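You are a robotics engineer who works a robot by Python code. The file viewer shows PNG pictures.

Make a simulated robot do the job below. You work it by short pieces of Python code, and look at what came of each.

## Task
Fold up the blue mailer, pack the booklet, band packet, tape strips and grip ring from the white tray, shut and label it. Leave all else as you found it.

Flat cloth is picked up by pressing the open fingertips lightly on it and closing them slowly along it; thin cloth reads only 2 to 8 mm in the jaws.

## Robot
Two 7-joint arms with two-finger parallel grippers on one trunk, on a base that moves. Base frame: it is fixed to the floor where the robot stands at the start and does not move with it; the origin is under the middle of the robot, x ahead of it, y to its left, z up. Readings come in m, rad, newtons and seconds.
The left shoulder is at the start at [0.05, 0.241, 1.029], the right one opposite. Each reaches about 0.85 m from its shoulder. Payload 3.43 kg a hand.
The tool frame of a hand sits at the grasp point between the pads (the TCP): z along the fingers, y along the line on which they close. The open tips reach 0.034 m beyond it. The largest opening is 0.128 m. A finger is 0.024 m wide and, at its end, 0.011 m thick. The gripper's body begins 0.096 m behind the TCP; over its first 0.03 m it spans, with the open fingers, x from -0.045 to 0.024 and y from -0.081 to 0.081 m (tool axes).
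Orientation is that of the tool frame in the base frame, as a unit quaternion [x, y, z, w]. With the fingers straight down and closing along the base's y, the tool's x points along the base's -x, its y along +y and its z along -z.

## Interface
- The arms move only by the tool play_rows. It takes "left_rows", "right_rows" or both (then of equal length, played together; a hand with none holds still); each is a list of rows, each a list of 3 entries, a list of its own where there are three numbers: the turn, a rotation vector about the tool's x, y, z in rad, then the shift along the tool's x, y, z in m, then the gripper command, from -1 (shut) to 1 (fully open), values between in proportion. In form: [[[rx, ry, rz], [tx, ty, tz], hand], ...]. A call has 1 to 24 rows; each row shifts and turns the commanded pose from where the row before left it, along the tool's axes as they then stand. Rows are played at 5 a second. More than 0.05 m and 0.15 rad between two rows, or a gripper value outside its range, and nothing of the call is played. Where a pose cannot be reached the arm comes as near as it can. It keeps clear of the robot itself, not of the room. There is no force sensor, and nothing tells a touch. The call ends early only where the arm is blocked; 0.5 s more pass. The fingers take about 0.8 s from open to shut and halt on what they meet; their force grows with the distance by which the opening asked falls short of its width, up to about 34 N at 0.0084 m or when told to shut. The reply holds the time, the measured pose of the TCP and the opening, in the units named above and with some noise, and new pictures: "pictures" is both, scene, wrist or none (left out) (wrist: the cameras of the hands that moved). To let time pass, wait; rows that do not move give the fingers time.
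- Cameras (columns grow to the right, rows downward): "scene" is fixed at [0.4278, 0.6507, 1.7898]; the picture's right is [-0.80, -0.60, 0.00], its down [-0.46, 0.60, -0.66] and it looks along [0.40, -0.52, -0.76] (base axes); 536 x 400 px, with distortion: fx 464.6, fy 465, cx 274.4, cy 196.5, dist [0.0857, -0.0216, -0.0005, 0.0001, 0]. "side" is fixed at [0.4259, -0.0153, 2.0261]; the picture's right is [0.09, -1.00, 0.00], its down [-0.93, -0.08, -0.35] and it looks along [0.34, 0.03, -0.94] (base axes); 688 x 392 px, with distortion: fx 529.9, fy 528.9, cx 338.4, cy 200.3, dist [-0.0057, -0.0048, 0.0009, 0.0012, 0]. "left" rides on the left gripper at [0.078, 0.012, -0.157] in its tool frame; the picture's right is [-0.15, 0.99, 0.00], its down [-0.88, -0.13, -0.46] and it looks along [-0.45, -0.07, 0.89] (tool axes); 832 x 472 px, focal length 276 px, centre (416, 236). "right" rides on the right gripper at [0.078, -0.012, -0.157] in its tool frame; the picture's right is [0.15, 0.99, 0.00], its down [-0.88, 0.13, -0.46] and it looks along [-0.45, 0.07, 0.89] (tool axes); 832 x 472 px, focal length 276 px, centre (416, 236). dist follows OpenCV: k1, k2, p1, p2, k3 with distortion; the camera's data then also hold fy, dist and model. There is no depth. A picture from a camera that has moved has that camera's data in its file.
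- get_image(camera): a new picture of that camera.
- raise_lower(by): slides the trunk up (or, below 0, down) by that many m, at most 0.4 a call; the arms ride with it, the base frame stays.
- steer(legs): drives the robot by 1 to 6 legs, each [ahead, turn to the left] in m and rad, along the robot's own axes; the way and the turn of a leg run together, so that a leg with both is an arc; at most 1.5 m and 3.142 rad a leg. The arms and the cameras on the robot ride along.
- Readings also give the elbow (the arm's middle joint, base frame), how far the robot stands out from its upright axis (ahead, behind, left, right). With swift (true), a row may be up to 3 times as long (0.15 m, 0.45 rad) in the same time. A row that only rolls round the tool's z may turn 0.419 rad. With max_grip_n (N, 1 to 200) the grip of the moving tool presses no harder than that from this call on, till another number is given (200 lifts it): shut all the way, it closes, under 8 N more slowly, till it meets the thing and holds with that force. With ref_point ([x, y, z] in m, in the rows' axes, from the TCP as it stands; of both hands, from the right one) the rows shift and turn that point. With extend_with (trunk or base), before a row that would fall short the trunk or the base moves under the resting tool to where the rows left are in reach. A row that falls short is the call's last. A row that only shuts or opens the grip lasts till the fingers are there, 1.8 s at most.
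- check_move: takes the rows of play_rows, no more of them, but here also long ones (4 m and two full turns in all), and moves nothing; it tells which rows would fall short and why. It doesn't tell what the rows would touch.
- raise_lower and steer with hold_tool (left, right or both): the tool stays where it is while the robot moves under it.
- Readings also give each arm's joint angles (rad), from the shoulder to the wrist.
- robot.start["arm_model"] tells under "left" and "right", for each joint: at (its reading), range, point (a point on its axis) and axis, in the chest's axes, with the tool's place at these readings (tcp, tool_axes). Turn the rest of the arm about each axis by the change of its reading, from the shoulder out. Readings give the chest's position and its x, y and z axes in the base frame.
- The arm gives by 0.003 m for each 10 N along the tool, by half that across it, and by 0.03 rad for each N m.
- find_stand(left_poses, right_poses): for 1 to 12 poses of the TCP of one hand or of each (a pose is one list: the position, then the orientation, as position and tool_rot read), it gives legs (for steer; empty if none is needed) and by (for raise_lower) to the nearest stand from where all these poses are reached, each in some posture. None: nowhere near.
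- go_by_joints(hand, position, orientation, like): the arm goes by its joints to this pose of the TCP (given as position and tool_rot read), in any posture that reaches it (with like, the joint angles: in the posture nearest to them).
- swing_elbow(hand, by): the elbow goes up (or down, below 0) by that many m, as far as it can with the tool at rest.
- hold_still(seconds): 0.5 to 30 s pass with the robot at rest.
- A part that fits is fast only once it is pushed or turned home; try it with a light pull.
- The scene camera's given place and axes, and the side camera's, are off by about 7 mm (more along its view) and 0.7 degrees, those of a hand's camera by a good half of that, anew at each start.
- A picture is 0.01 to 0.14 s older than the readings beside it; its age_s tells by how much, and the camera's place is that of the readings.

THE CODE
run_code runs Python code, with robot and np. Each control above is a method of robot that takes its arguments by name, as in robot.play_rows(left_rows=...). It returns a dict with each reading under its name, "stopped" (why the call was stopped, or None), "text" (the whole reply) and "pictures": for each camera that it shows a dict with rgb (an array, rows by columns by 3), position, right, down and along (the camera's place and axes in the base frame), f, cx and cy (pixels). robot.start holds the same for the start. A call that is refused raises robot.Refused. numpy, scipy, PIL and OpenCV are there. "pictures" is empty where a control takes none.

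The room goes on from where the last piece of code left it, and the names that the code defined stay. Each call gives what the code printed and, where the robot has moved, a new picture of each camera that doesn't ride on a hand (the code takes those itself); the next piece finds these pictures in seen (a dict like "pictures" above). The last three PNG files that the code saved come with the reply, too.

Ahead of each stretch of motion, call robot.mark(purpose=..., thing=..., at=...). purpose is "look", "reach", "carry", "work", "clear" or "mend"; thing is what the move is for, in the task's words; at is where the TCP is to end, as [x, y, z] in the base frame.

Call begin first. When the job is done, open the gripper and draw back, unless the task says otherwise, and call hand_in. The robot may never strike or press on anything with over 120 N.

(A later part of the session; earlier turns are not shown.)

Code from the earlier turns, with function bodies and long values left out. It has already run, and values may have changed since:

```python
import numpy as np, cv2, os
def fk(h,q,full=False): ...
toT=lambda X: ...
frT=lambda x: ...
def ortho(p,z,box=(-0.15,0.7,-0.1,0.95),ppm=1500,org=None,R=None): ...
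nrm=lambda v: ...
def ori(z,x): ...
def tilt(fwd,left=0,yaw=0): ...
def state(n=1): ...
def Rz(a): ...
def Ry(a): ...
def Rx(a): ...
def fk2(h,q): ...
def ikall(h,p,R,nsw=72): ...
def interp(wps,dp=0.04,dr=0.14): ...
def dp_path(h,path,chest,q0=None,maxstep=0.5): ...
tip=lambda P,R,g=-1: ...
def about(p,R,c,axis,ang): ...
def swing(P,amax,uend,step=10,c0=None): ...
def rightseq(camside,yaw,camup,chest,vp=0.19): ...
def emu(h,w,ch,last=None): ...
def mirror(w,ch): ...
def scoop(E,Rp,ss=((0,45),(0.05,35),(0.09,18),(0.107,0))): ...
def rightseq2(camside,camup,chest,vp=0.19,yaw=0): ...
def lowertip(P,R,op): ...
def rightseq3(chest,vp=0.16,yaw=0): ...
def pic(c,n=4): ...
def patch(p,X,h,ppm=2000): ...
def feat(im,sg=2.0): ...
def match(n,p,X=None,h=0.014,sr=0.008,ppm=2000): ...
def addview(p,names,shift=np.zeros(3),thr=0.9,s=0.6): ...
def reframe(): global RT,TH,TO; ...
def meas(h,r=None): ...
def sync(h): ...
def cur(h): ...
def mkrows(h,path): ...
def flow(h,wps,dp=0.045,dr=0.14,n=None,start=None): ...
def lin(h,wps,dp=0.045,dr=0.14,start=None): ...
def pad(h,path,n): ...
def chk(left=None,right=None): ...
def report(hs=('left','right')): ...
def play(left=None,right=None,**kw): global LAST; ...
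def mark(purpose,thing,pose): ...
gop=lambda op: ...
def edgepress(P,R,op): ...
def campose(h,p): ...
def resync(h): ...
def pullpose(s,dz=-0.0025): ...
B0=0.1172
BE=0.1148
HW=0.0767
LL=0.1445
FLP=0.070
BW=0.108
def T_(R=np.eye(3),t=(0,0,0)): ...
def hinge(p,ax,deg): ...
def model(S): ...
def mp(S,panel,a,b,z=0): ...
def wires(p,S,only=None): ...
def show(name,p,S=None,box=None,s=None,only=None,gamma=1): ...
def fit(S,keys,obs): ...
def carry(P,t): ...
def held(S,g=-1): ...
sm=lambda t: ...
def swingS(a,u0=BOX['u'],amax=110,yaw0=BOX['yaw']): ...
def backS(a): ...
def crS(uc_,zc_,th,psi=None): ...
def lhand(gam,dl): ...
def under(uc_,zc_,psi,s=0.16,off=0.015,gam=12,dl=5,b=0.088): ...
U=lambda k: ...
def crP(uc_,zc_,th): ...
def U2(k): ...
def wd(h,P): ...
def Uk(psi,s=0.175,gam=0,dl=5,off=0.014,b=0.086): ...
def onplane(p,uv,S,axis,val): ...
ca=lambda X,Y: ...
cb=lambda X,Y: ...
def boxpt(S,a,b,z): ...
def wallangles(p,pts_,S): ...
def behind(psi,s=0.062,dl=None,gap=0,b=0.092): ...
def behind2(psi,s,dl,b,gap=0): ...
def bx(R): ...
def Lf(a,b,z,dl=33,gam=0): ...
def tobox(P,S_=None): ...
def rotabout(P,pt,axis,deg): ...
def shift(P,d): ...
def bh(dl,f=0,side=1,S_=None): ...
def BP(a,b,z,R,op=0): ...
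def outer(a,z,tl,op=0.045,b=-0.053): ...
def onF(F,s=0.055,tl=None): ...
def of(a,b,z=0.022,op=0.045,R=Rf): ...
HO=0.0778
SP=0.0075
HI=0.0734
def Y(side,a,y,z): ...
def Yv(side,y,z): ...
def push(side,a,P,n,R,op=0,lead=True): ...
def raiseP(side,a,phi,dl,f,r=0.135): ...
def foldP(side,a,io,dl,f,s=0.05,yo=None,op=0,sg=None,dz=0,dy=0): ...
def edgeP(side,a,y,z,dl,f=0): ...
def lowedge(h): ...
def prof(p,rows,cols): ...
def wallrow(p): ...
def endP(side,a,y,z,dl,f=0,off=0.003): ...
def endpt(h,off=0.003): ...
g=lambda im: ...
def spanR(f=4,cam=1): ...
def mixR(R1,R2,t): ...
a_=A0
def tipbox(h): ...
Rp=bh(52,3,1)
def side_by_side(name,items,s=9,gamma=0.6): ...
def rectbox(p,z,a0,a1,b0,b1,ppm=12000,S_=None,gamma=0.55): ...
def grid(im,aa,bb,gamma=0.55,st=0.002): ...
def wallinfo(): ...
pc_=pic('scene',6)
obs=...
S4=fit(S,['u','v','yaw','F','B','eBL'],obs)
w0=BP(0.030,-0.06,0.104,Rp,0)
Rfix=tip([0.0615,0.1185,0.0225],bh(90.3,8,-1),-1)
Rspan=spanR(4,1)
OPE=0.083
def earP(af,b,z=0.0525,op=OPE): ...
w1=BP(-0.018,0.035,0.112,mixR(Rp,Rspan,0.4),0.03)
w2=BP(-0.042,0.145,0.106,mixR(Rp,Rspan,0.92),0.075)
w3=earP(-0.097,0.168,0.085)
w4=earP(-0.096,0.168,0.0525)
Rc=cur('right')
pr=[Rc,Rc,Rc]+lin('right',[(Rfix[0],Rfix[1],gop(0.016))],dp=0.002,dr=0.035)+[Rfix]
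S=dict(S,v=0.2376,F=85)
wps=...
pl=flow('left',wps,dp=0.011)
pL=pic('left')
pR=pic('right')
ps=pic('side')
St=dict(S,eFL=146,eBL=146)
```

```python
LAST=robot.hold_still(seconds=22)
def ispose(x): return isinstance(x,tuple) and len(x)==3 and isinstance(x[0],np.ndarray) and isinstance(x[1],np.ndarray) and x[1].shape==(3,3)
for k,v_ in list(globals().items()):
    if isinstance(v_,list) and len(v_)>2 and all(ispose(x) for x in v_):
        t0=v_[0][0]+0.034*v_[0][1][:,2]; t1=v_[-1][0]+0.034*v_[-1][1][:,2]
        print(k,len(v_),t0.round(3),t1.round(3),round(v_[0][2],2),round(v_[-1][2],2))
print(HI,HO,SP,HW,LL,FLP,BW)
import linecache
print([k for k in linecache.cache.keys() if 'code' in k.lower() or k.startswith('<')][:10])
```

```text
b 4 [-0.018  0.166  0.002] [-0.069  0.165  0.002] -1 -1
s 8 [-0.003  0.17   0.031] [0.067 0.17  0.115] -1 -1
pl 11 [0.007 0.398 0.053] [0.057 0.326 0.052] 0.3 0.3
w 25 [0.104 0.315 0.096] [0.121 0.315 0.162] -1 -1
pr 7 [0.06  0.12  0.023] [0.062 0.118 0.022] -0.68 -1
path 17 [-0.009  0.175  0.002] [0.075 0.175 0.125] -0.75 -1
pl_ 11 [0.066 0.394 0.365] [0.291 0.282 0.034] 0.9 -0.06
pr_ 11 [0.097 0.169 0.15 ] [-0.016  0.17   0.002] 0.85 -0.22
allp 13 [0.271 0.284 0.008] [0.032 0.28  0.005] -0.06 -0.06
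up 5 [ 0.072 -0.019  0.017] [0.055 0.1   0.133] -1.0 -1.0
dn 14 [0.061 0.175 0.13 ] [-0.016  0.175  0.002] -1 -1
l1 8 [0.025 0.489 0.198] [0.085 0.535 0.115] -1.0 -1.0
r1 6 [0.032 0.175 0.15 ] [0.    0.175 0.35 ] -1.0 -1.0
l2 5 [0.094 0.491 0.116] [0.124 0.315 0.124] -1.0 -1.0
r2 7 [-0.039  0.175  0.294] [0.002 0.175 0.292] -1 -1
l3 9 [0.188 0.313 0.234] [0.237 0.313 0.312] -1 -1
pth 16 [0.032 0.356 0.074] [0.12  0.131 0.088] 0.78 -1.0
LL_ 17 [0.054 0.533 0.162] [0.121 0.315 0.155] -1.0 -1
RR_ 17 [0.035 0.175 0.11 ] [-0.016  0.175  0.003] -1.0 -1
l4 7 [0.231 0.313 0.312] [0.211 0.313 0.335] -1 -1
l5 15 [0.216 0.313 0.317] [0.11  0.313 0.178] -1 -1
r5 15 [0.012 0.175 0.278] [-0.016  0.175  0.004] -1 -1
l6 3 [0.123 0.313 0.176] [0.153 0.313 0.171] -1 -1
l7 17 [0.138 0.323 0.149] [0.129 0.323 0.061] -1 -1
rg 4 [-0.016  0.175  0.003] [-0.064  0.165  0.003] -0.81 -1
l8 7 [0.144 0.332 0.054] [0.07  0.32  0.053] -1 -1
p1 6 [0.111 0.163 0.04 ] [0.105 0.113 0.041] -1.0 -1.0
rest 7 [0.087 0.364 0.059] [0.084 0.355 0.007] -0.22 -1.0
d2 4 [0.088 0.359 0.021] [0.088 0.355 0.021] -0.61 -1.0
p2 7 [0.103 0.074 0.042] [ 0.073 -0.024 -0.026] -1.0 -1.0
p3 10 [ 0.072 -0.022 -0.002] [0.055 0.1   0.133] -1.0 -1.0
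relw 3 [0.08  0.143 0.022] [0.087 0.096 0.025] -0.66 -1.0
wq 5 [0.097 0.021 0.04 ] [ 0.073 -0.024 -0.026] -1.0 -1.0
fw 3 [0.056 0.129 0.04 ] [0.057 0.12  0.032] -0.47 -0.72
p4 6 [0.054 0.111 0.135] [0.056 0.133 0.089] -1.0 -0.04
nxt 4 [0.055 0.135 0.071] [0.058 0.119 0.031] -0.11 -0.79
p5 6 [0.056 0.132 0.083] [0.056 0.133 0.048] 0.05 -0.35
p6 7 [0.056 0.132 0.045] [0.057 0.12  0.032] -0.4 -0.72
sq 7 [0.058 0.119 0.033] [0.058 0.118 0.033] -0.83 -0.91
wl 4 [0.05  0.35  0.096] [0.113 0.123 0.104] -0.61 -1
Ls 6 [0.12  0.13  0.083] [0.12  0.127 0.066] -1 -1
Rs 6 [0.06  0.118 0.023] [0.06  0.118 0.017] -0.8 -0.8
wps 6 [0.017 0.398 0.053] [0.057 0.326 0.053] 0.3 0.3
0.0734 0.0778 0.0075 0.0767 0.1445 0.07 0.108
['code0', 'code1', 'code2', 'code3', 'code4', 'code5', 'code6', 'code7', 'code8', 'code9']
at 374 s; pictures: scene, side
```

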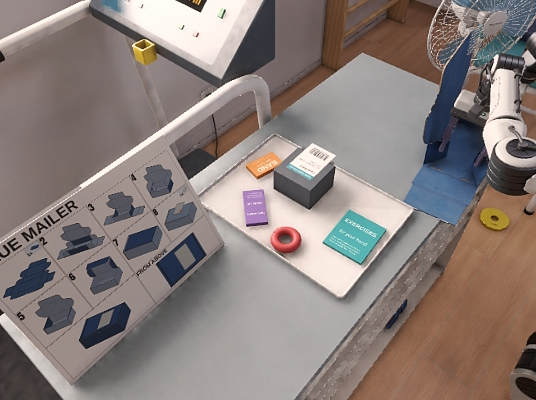

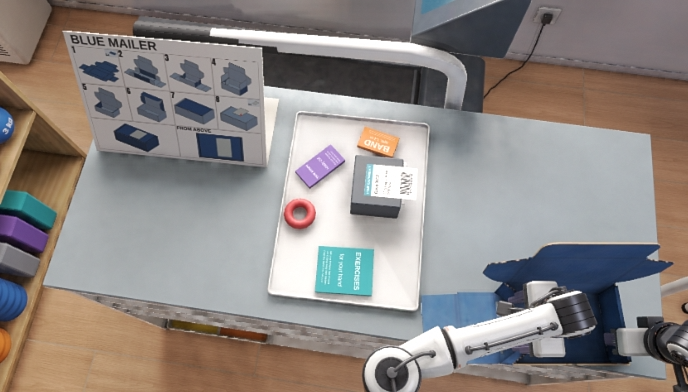

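```python
Rpk=bh(10,27,1)
rel_=[earP(-0.0468,0.108),earP(-0.0468,0.130),earP(-0.048,0.150,0.054,0.078)]
wa=BP(-0.045,0.205,0.050,mixR(Rspan,Rpk,0.35),0.03)
wb=BP(-0.095,0.258,0.030,mixR(Rspan,Rpk,0.85),0)
wc=BP(-0.098,0.264,-0.012,Rpk,0)
wd_=BP(-0.058,0.250,-0.0225,Rpk,0)
pl=flow('left',rel_,dp=0.016)+flow('left',[wa,wb,BP(-0.102,0.266,0.0,Rpk,0),BP(-0.09,0.261,-0.022,Rpk,0),wd_],start=rel_[-1],dp=0.035)
print(len(pl),wd('left',wd_))
def handpts(P):
    "rough outline of the hand in the table frame"
    op=(P[2]+1)*0.064; pts=[]
    for sx in (-0.012,0.012):
        for sy in (-1,1):
            pts+= [(sx,sy*(op/2+0.011),0.034),(sx,sy*(op/2+0.0175),0.004),(sx*1.3,sy*(op/2+0.02),-0.09)]
    for sx in (-0.045,0.024):
        for sy in (-0.081,0.081): pts+=[(sx,sy,-0.096),(sx,sy,-0.17)]
    for sx in (0.055,0.10):
        for sy in (-0.03,0.03): pts+=[(sx,sy,-0.14),(sx,sy,-0.18)]
    return np.array(pts)@P[1].T+P[0]
for P in pl:
    H_=handpts(P); over=H_[H_[:,0]>-0.006]
    print((tobox(P[0]+0.034*P[1][:,2])).round(3),'lowest over table',over[:,2].min().round(3) if len(over) else None)
ok=chk(left=pl)
```

```text
23 0.42695504308220394
[0.    0.105 0.053] lowest over table 0.049
[0.    0.12  0.052] lowest over table 0.049
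[-0.     0.135  0.053] lowest over table 0.049
[-0.004  0.15   0.054] lowest over table 0.051
[-0.011  0.161  0.054] lowest over table 0.053
[-0.018  0.171  0.053] lowest over table 0.049
[-0.025  0.181  0.052] lowest over table 0.045
[-0.032  0.19   0.051] lowest over table 0.042
[-0.038  0.198  0.051] lowest over table 0.039
[-0.045  0.205  0.05 ] lowest over table 0.037
[-0.051  0.212  0.049] lowest over table 0.034
[-0.058  0.219  0.049] lowest over table 0.043
[-0.065  0.226  0.047] lowest over table 0.041
[-0.071  0.233  0.046] lowest over table 0.095
[-0.077  0.239  0.043] lowest over table 0.077
[-0.083  0.245  0.041] lowest over table None
[-0.088  0.251  0.037] lowest over table None
[-0.093  0.256  0.033] lowest over table None
[-0.097  0.259  0.028] lowest over table None
[-0.101  0.263  0.018] lowest over table None
[-0.102  0.266  0.004] lowest over table None
[-0.09   0.261 -0.022] lowest over table None
[-0.058  0.25  -0.022] lowest over table None
check(23 rows): every row is in reach
at 374 s; pictures: scene, side
```

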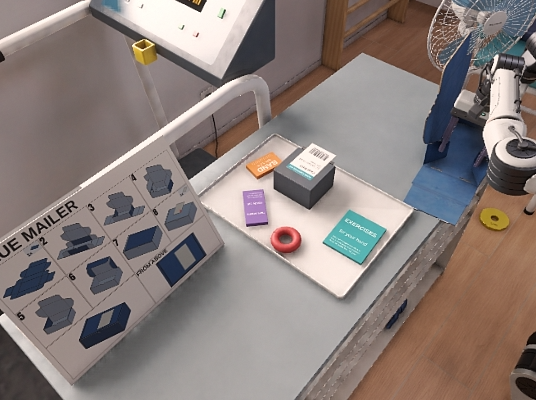

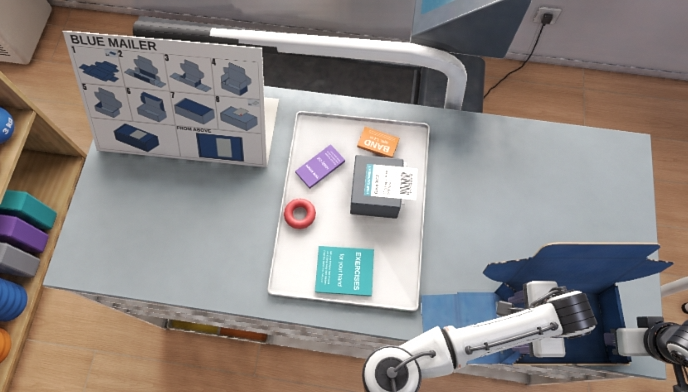

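```python
mark('reach','blue mailer: left side wall',wd_)
play(left=pl)
pL=pic('left'); pR=pic('right'); ps=pic('side'); pc_=pic('scene')
St=dict(S,eFL=90,eBL=90)
z1=show('z1.png',pL,St,(0,0,832,400),gamma=0.7,only=['base','F','B','eBL','eFL','oL','iL'])
z2=show('z2.png',pR,St,(500,130,832,400),gamma=0.7,only=['base','F','B','eBL','eFL','oL','oR'])
z3=show('z3.png',ps,St,(390,250,560,392),gamma=0.8)
```

```text
NOTE None ["left joints allow a turn about the tool's z of: [2.793, -3.665]"]
t 379.4 chest [-0.4496  0.3143  0.3542]
left tcp [-0.0413  0.5014 -0.0177] tip [-0.0217  0.4741 -0.0229] err mm [ 2.4 -2.1 -0.5] rot [ 0.001 -0.002 -0.004] open 0.0001 q [-0.19, 0.855, -0.424, 1.717, 2.595, -0.578, -0.557]
at 379 s; pictures: scene, side, z1.png, z2.png, z3.png
```

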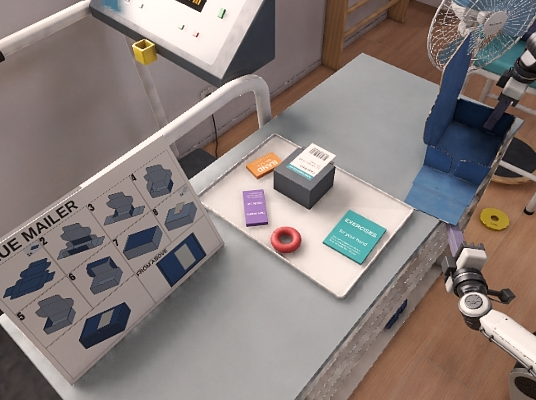

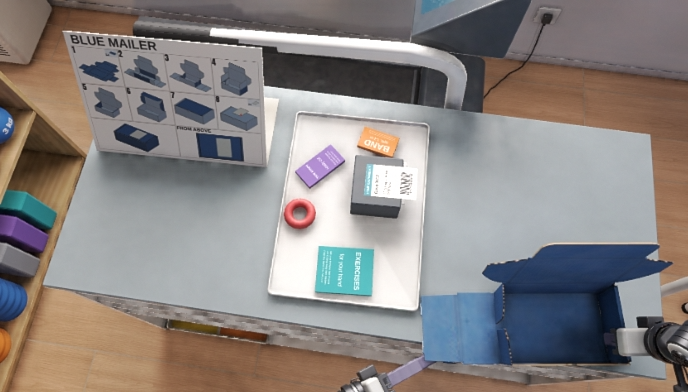

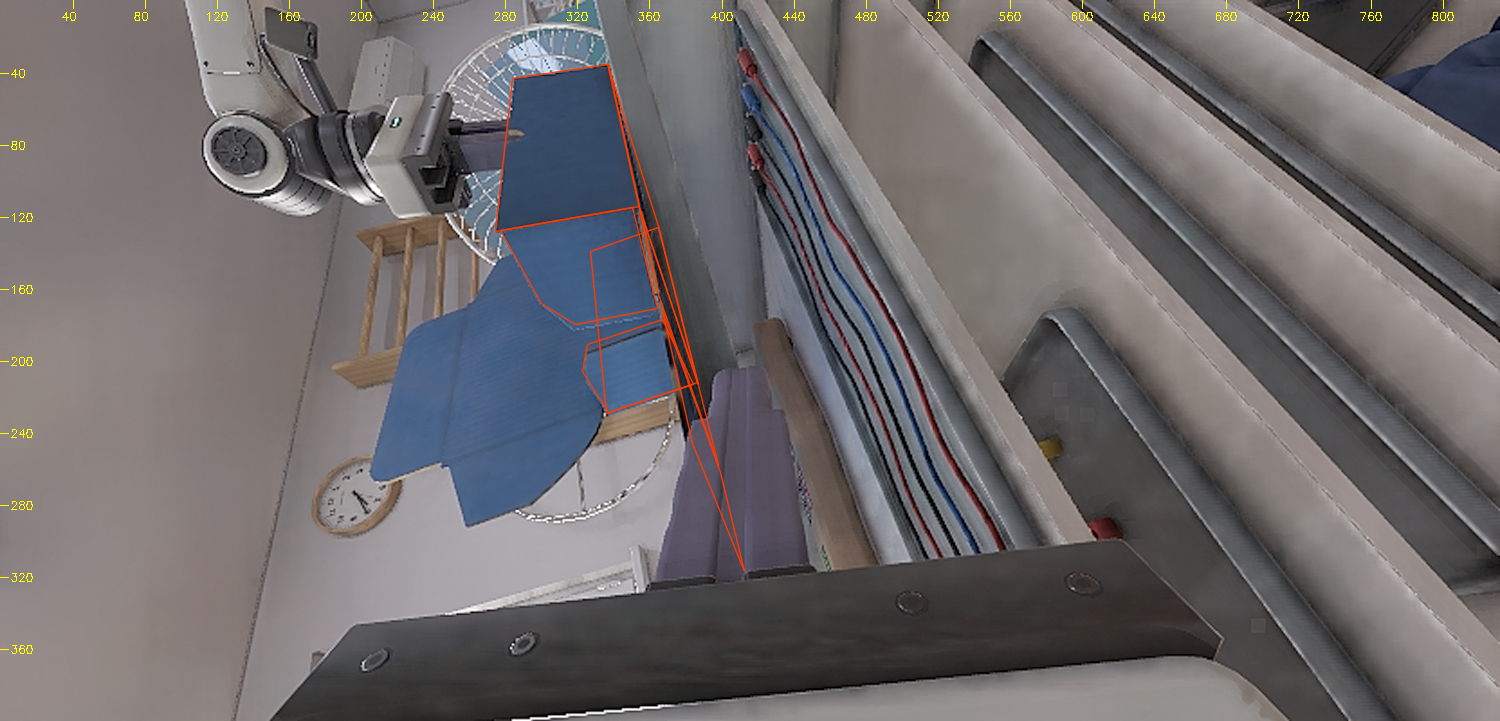

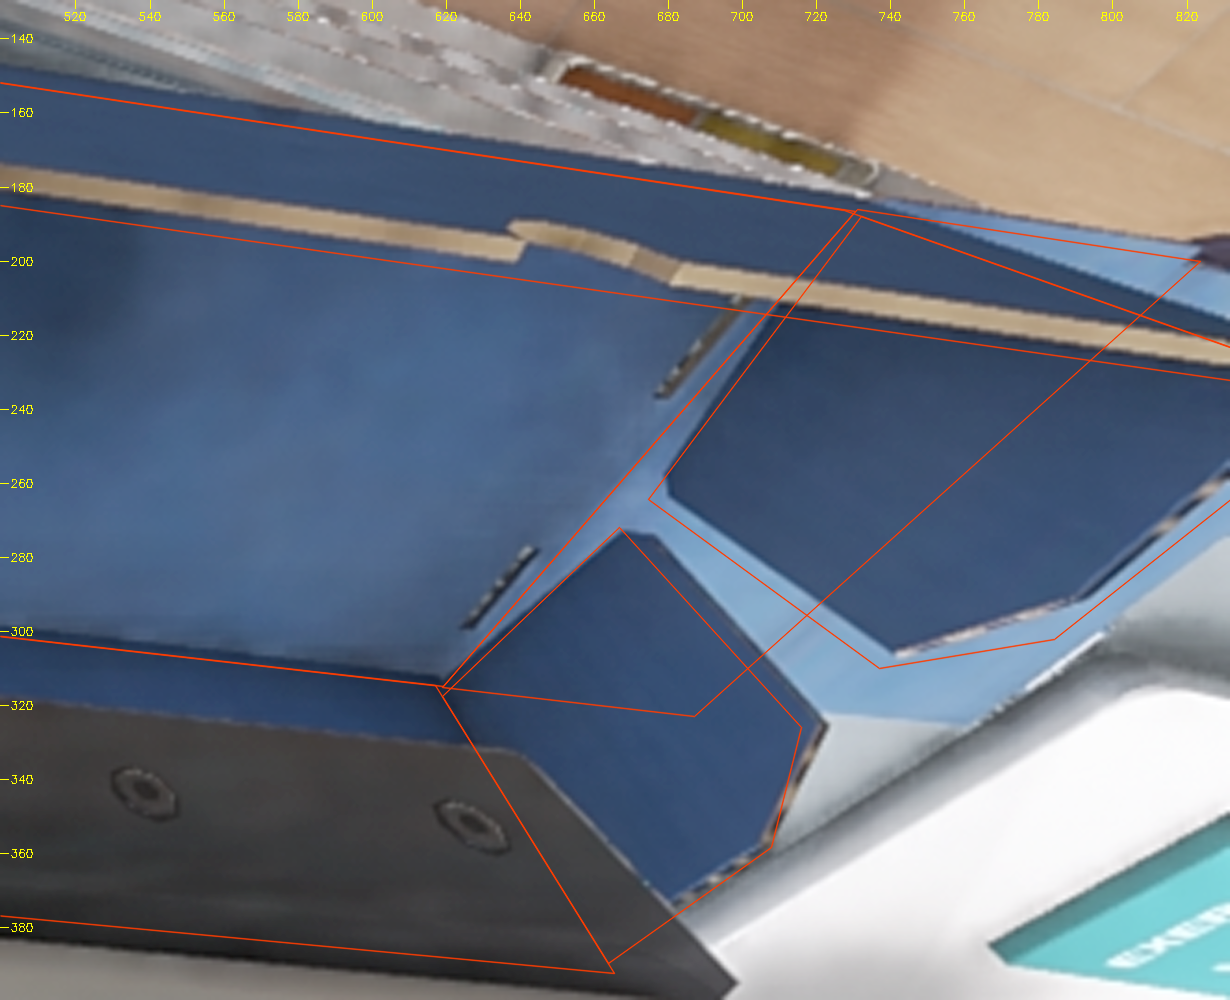

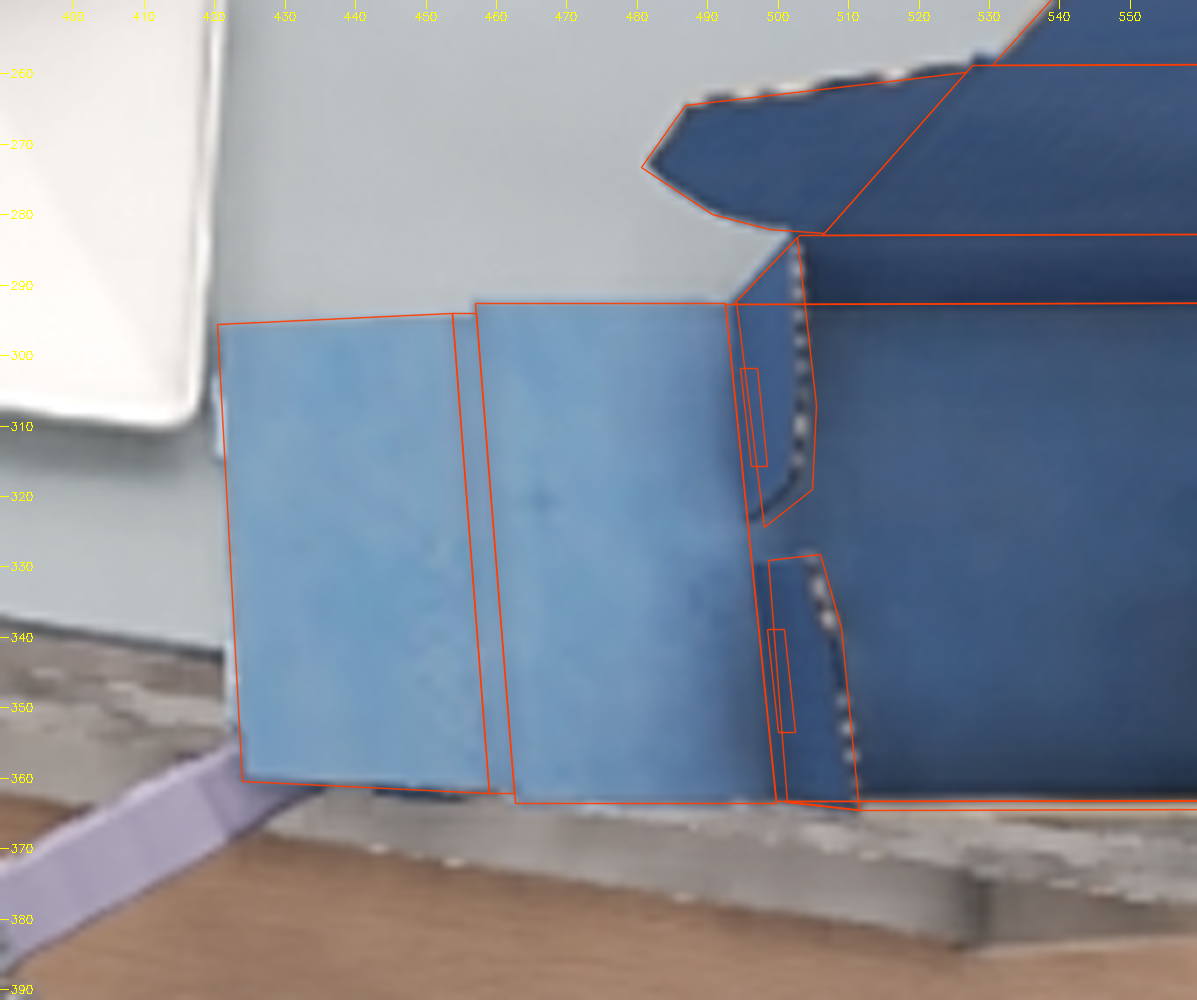

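```python
S=dict(S,eFL=87,eBL=86)
aL=-0.036
up=[raiseP(1,a,ph,dl,f_,r=0.132) for a,ph,dl,f_ in ((-0.056,12,10,27),(-0.052,30,16,26),(-0.047,50,27,24),(-0.043,70,40,21),(-0.040,89,54,17))]
fw=[foldP(1,-0.038,20,66,14),foldP(1,-0.037,42,76,11,op=0.014),foldP(1,aL,65,82,9,op=0.045),foldP(1,aL,88,83,8,s=0.052,yo=0.018)]
pl1=flow('left',up+fw,dp=0.022,dr=0.10)
for P in up+fw: print(tobox(P[0]+0.034*P[1][:,2]).round(3),round((P[2]+1)*0.064,3),round(wd('left',P),3))
print(len(pl1))
if chk(left=pl1):
    mark('work','blue mailer: left side wall up and inner wall over',fw[-1])
    play(left=pl1)
pL=pic('left'); pR=pic('right'); ps=pic('side'); pc_=pic('scene')
St=dict(S,oL=90,sL=44,iL=44)
z1=show('z1.png',pL,St,(200,40,640,330),gamma=0.7,only=['base','F','oL','iL','sL'])
z2=show('z2.png',pR,St,(500,130,832,400),gamma=0.7,only=['base','F','B','oL','iL'])
z3=show('z3.png',pc_,St,(380,60,536,240),gamma=0.8,only=['base','F','B','oL','iL'])
```

```text
[-0.056  0.249  0.017] 0.0 0.398
[-0.052  0.237  0.055] 0.0 0.354
[-0.047  0.211  0.092] 0.0 0.31
[-0.043  0.174  0.118] 0.0 0.295
[-0.04   0.132  0.13 ] 0.0 0.323
[-0.038  0.111  0.134] 0.0 0.363
[-0.037  0.098  0.124] 0.014 0.405
[-0.036  0.098  0.107] 0.045 0.429
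[-0.036  0.1    0.085] 0.07 0.433
18
check(18 rows): every row is in reach
NOTE None ["left joints allow a turn about the tool's z of: [4.538, -1.745]"]
t 383.8 chest [-0.4501  0.315   0.3589]
left tcp [0.0145 0.3343 0.1171] tip [0.0199 0.3309 0.0837] err mm [-0.1 -0.4 -1.1] rot [-0.    -0.002 -0.   ] open 0.0693 q [1.365, 0.311, -1.353, 1.7, 1.264, -1.613, 1.473]
at 384 s; pictures: scene, side, z1.png, z2.png, z3.png
```

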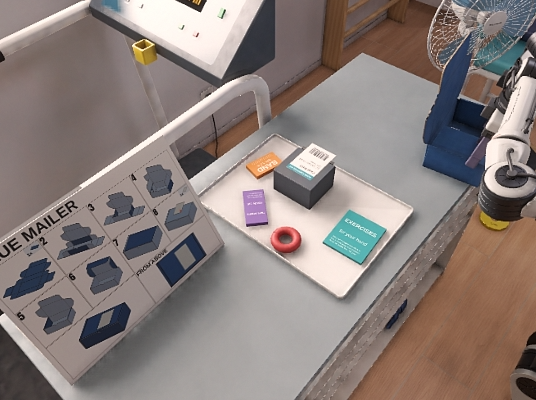

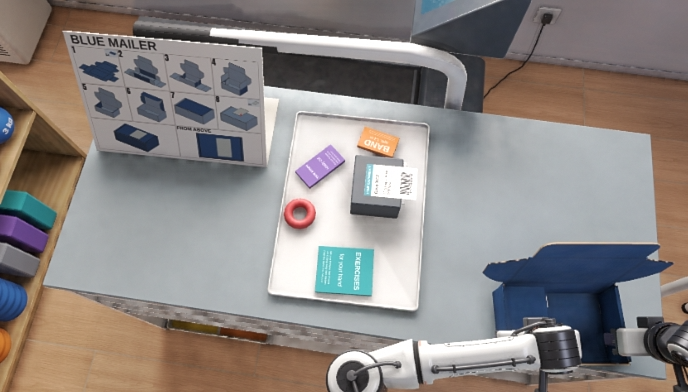

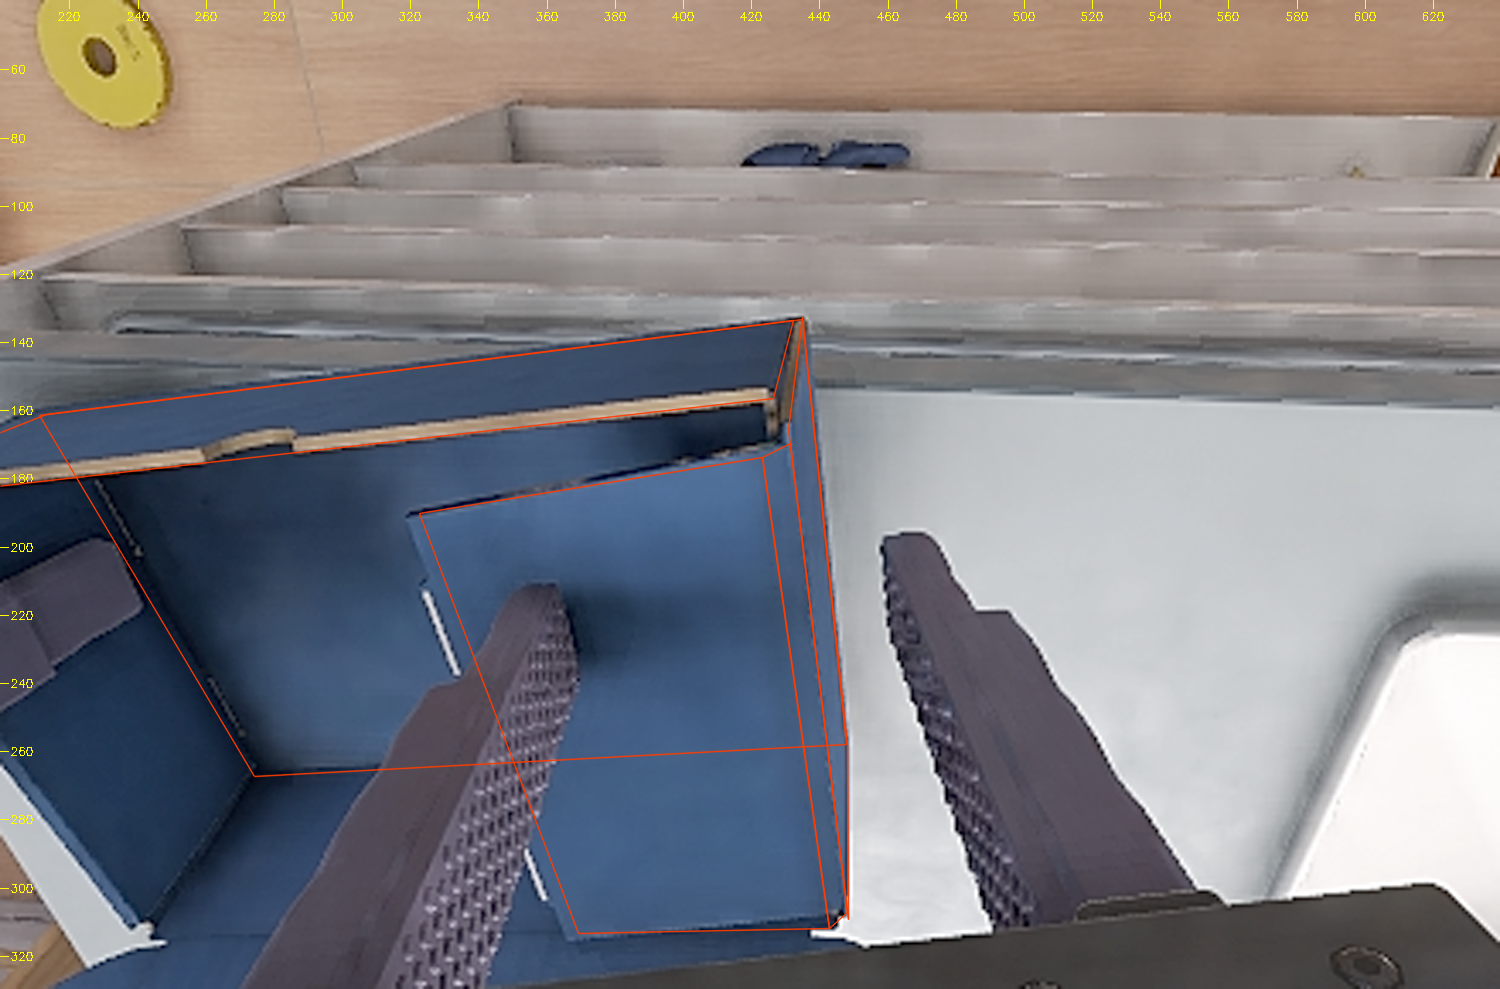

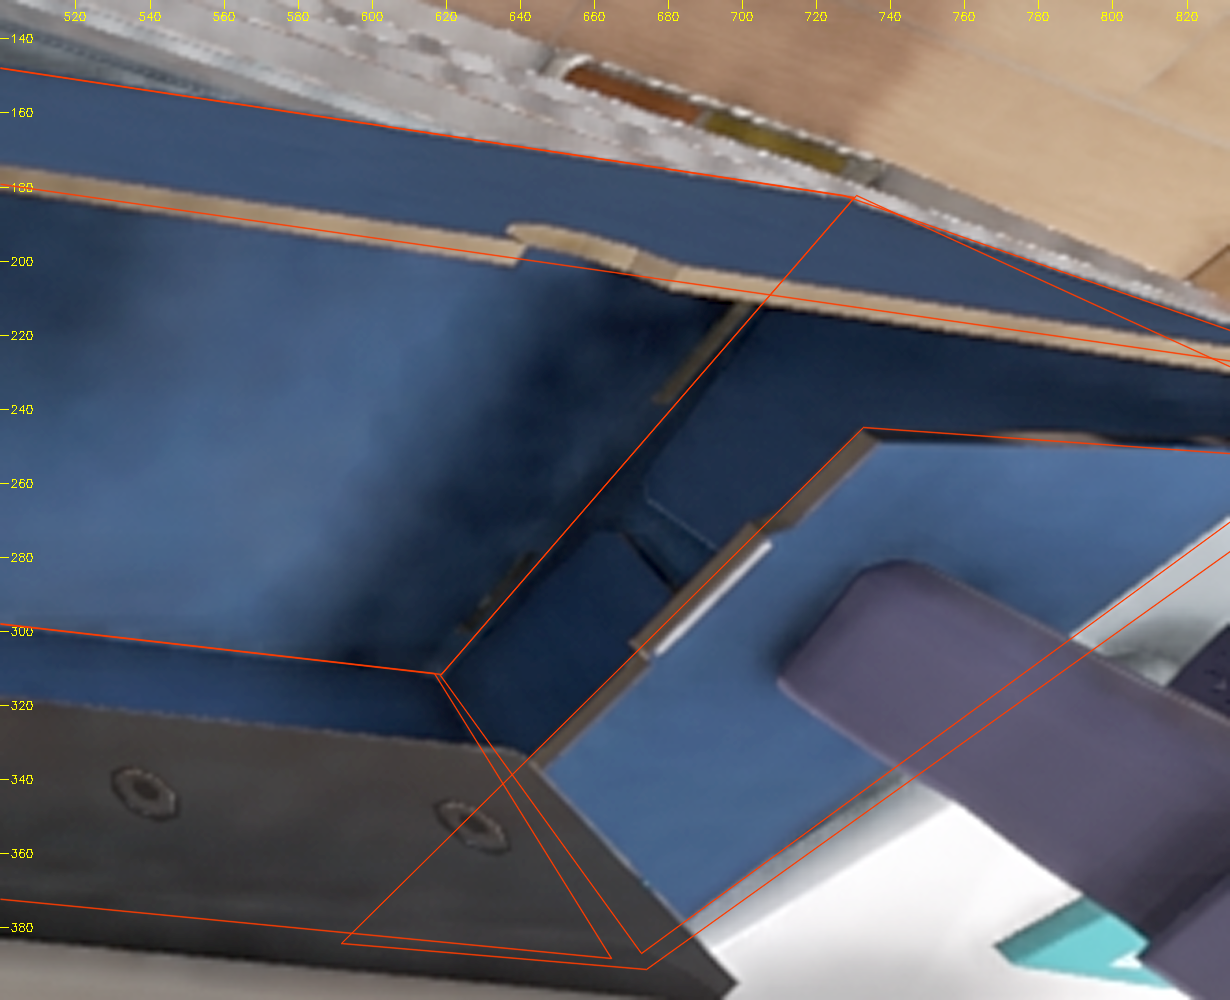

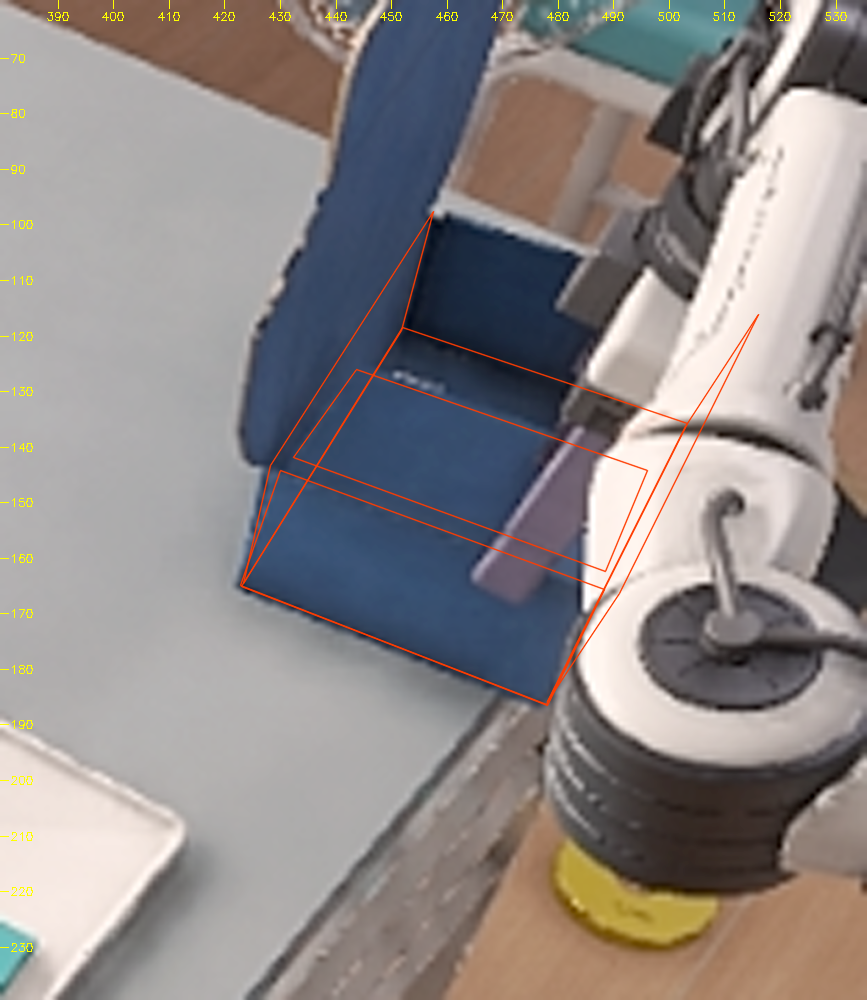

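```python
fw=[foldP(1,aL,110,83,8,s=0.052,yo=0.010),foldP(1,aL,122,85,8,s=0.051,yo=0.003),foldP(1,aL,138,89,8,yo=0.002),foldP(1,aL,152,91,8,yo=0.0022),foldP(1,aL,165,93,8,yo=0.003)]
for P in fw: print(tobox(P[0]+0.034*P[1][:,2]).round(4),round((P[2]+1)*0.064,4))
pl2=flow('left',fw,dp=0.0075,dr=0.10); print(len(pl2))
if chk(left=pl2):
    mark('work','blue mailer: left inner wall down',fw[-1])
    play(left=pl2+[pl2[-1]])
pL=pic('left'); pR=pic('right'); ps=pic('side')
St=dict(S,oL=90,sL=70,iL=95)
z1=show('z1.png',pL,None,(350,110,480,220),gamma=0.6)
z2=show('z2.png',pR,St,(500,130,832,400),gamma=0.7,only=['base','F','B','oL','iL'])
z3=show('z3.png',pL,St,(160,100,560,330),gamma=0.7,only=['base','F','oL','iL'])
```

```text
[-0.036   0.0963  0.0661] 0.0613
[-0.036   0.0949  0.058 ] 0.0504
[-0.036   0.0983  0.0485] 0.0417
[-0.036   0.1027  0.0404] 0.0335
[-0.036   0.1079  0.0345] 0.0246
8
check(8 rows): every row is in reach
NOTE None ["left joints allow a turn about the tool's z of: [4.538, -1.745]"]
t 385.8 chest [-0.4503  0.315   0.3589]
left tcp [0.0144 0.3373 0.0676] tip [0.019  0.3397 0.034 ] err mm [ 0.1  0.7 -0.5] rot [-0.002 -0.005 -0.   ] open 0.0255 q [1.333, 0.204, -1.466, 1.576, 1.192, -1.665, 1.464]
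at 386 s; pictures: scene, side, z1.png, z2.png, z3.png
```

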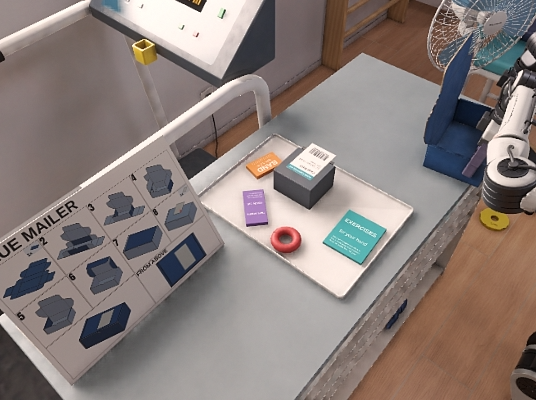

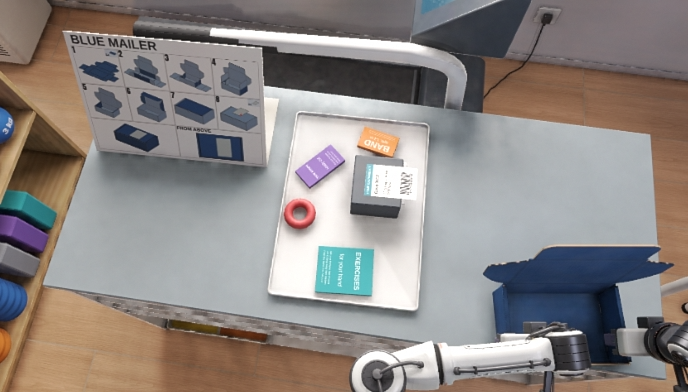

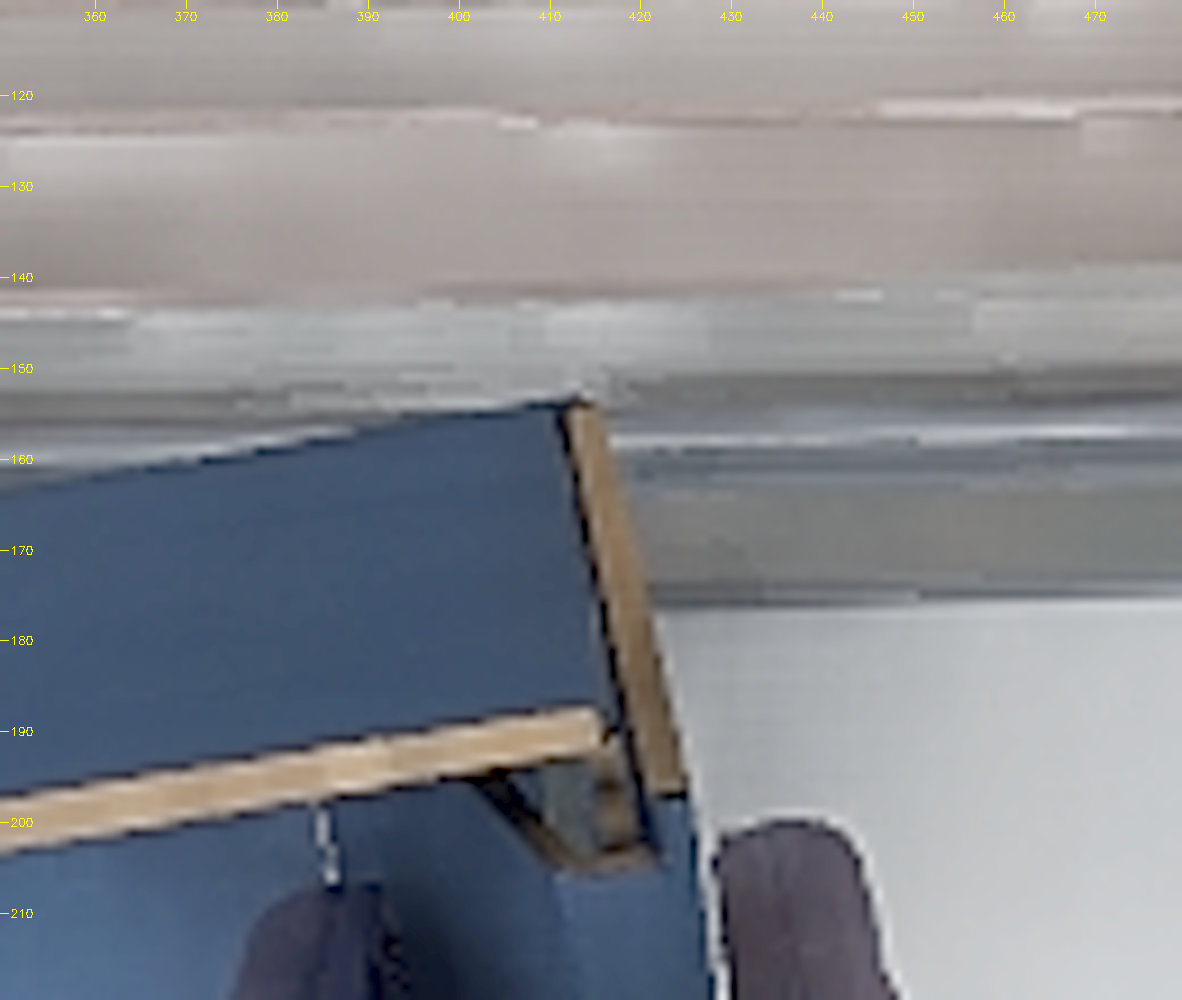

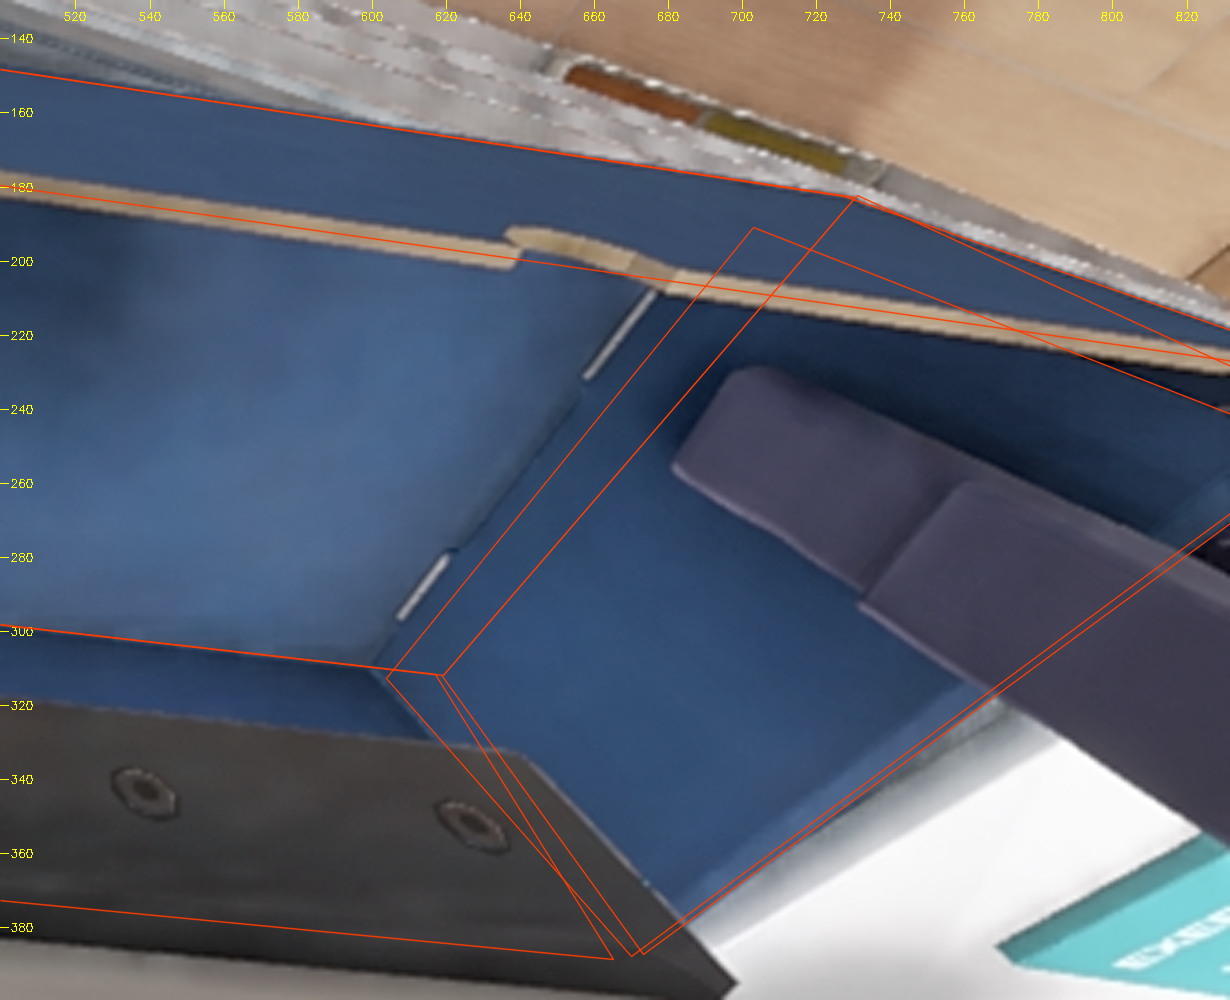

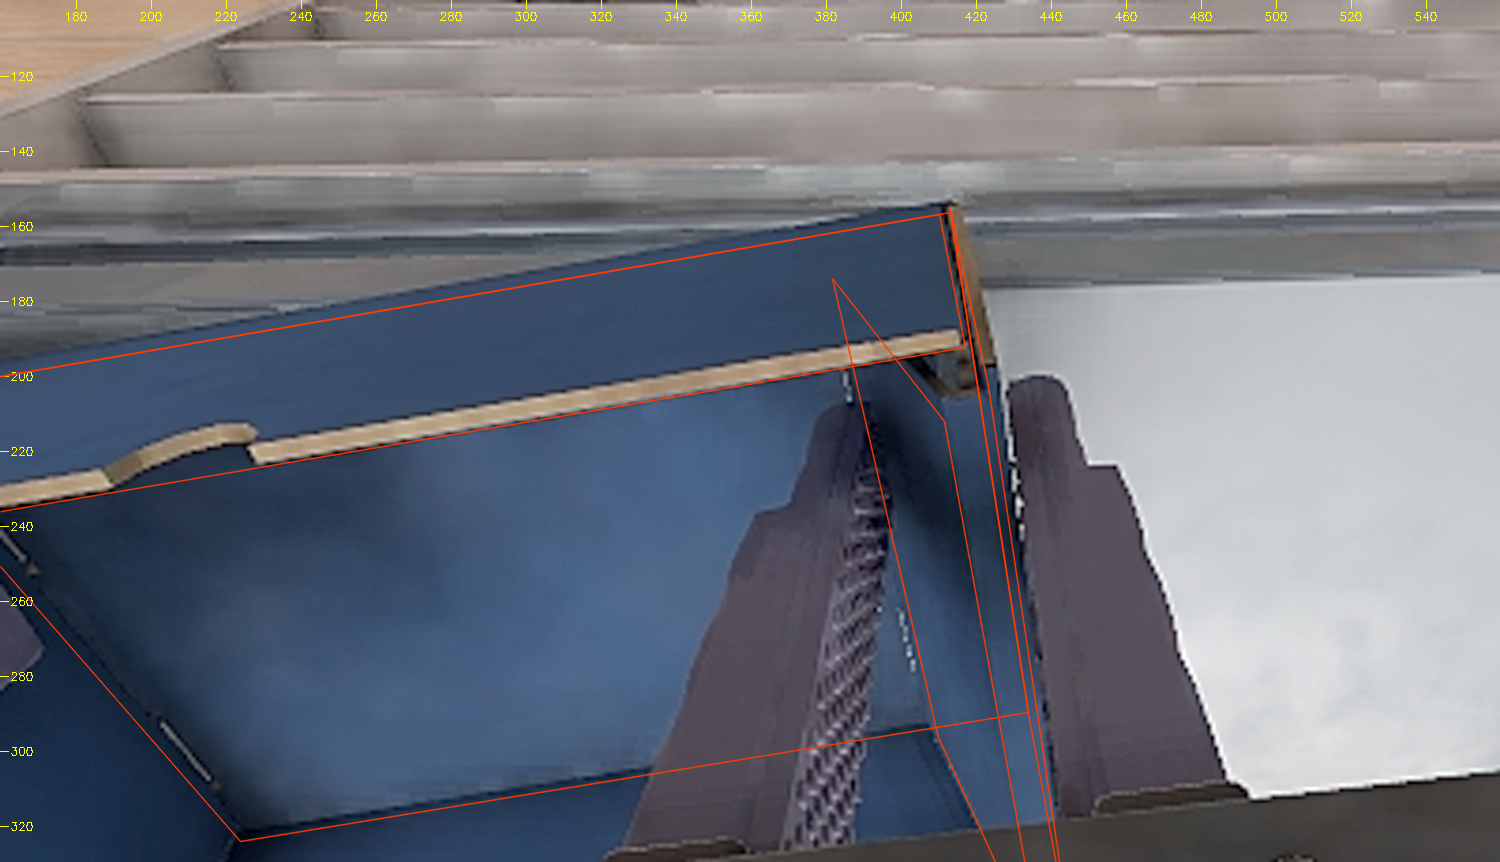

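```python
q1=BP(aL,0.1112,0.0275,bh(93.2,8,1),0.0195)
q2=BP(aL,0.1142,0.0225,bh(93.4,8,1),0.0145)
q3=BP(aL,0.1165,0.0200,bh(93.5,8,1),0.009)
q4=BP(aL,0.1168,0.0195,bh(93.5,8,1),0)
mark('work','blue mailer: press left inner wall out against the ears',q4)
pLa=pL; pRa=pR
play(left=[q1,q2,q3,q4,q4],max_grip_n=28)
LAST=robot.hold_still(seconds=0.8); print(LAST['left_opening'],tipbox('left'))
pL=pic('left',6); pR=pic('right',6); ps=pic('side')
side_by_side('z1.png',[(pLa,(385,170,440,225)),(pL,(385,170,440,225))],s=13)
z2=show('z2.png',pR,None,(590,190,720,320),gamma=0.6)
z3=show('z3.png',pL,None,(160,100,560,330),gamma=0.7)
```

```text
NOTE None ["left joints allow a turn about the tool's z of: [4.538, -1.745]"]
t 387.0 chest [-0.4512  0.3149  0.3578]
left tcp [0.0135 0.339  0.0628] tip [0.0183 0.3401 0.0292] err mm [ 0.5 -6.   9.7] rot [-0.048 -0.012 -0.005] open 0.0177 q [1.333, 0.244, -1.475, 1.611, 1.199, -1.613, 1.466]
0.0173 [-0.0362  0.1094  0.0292]
at 388 s; pictures: scene, side, z1.png, z2.png, z3.png
```

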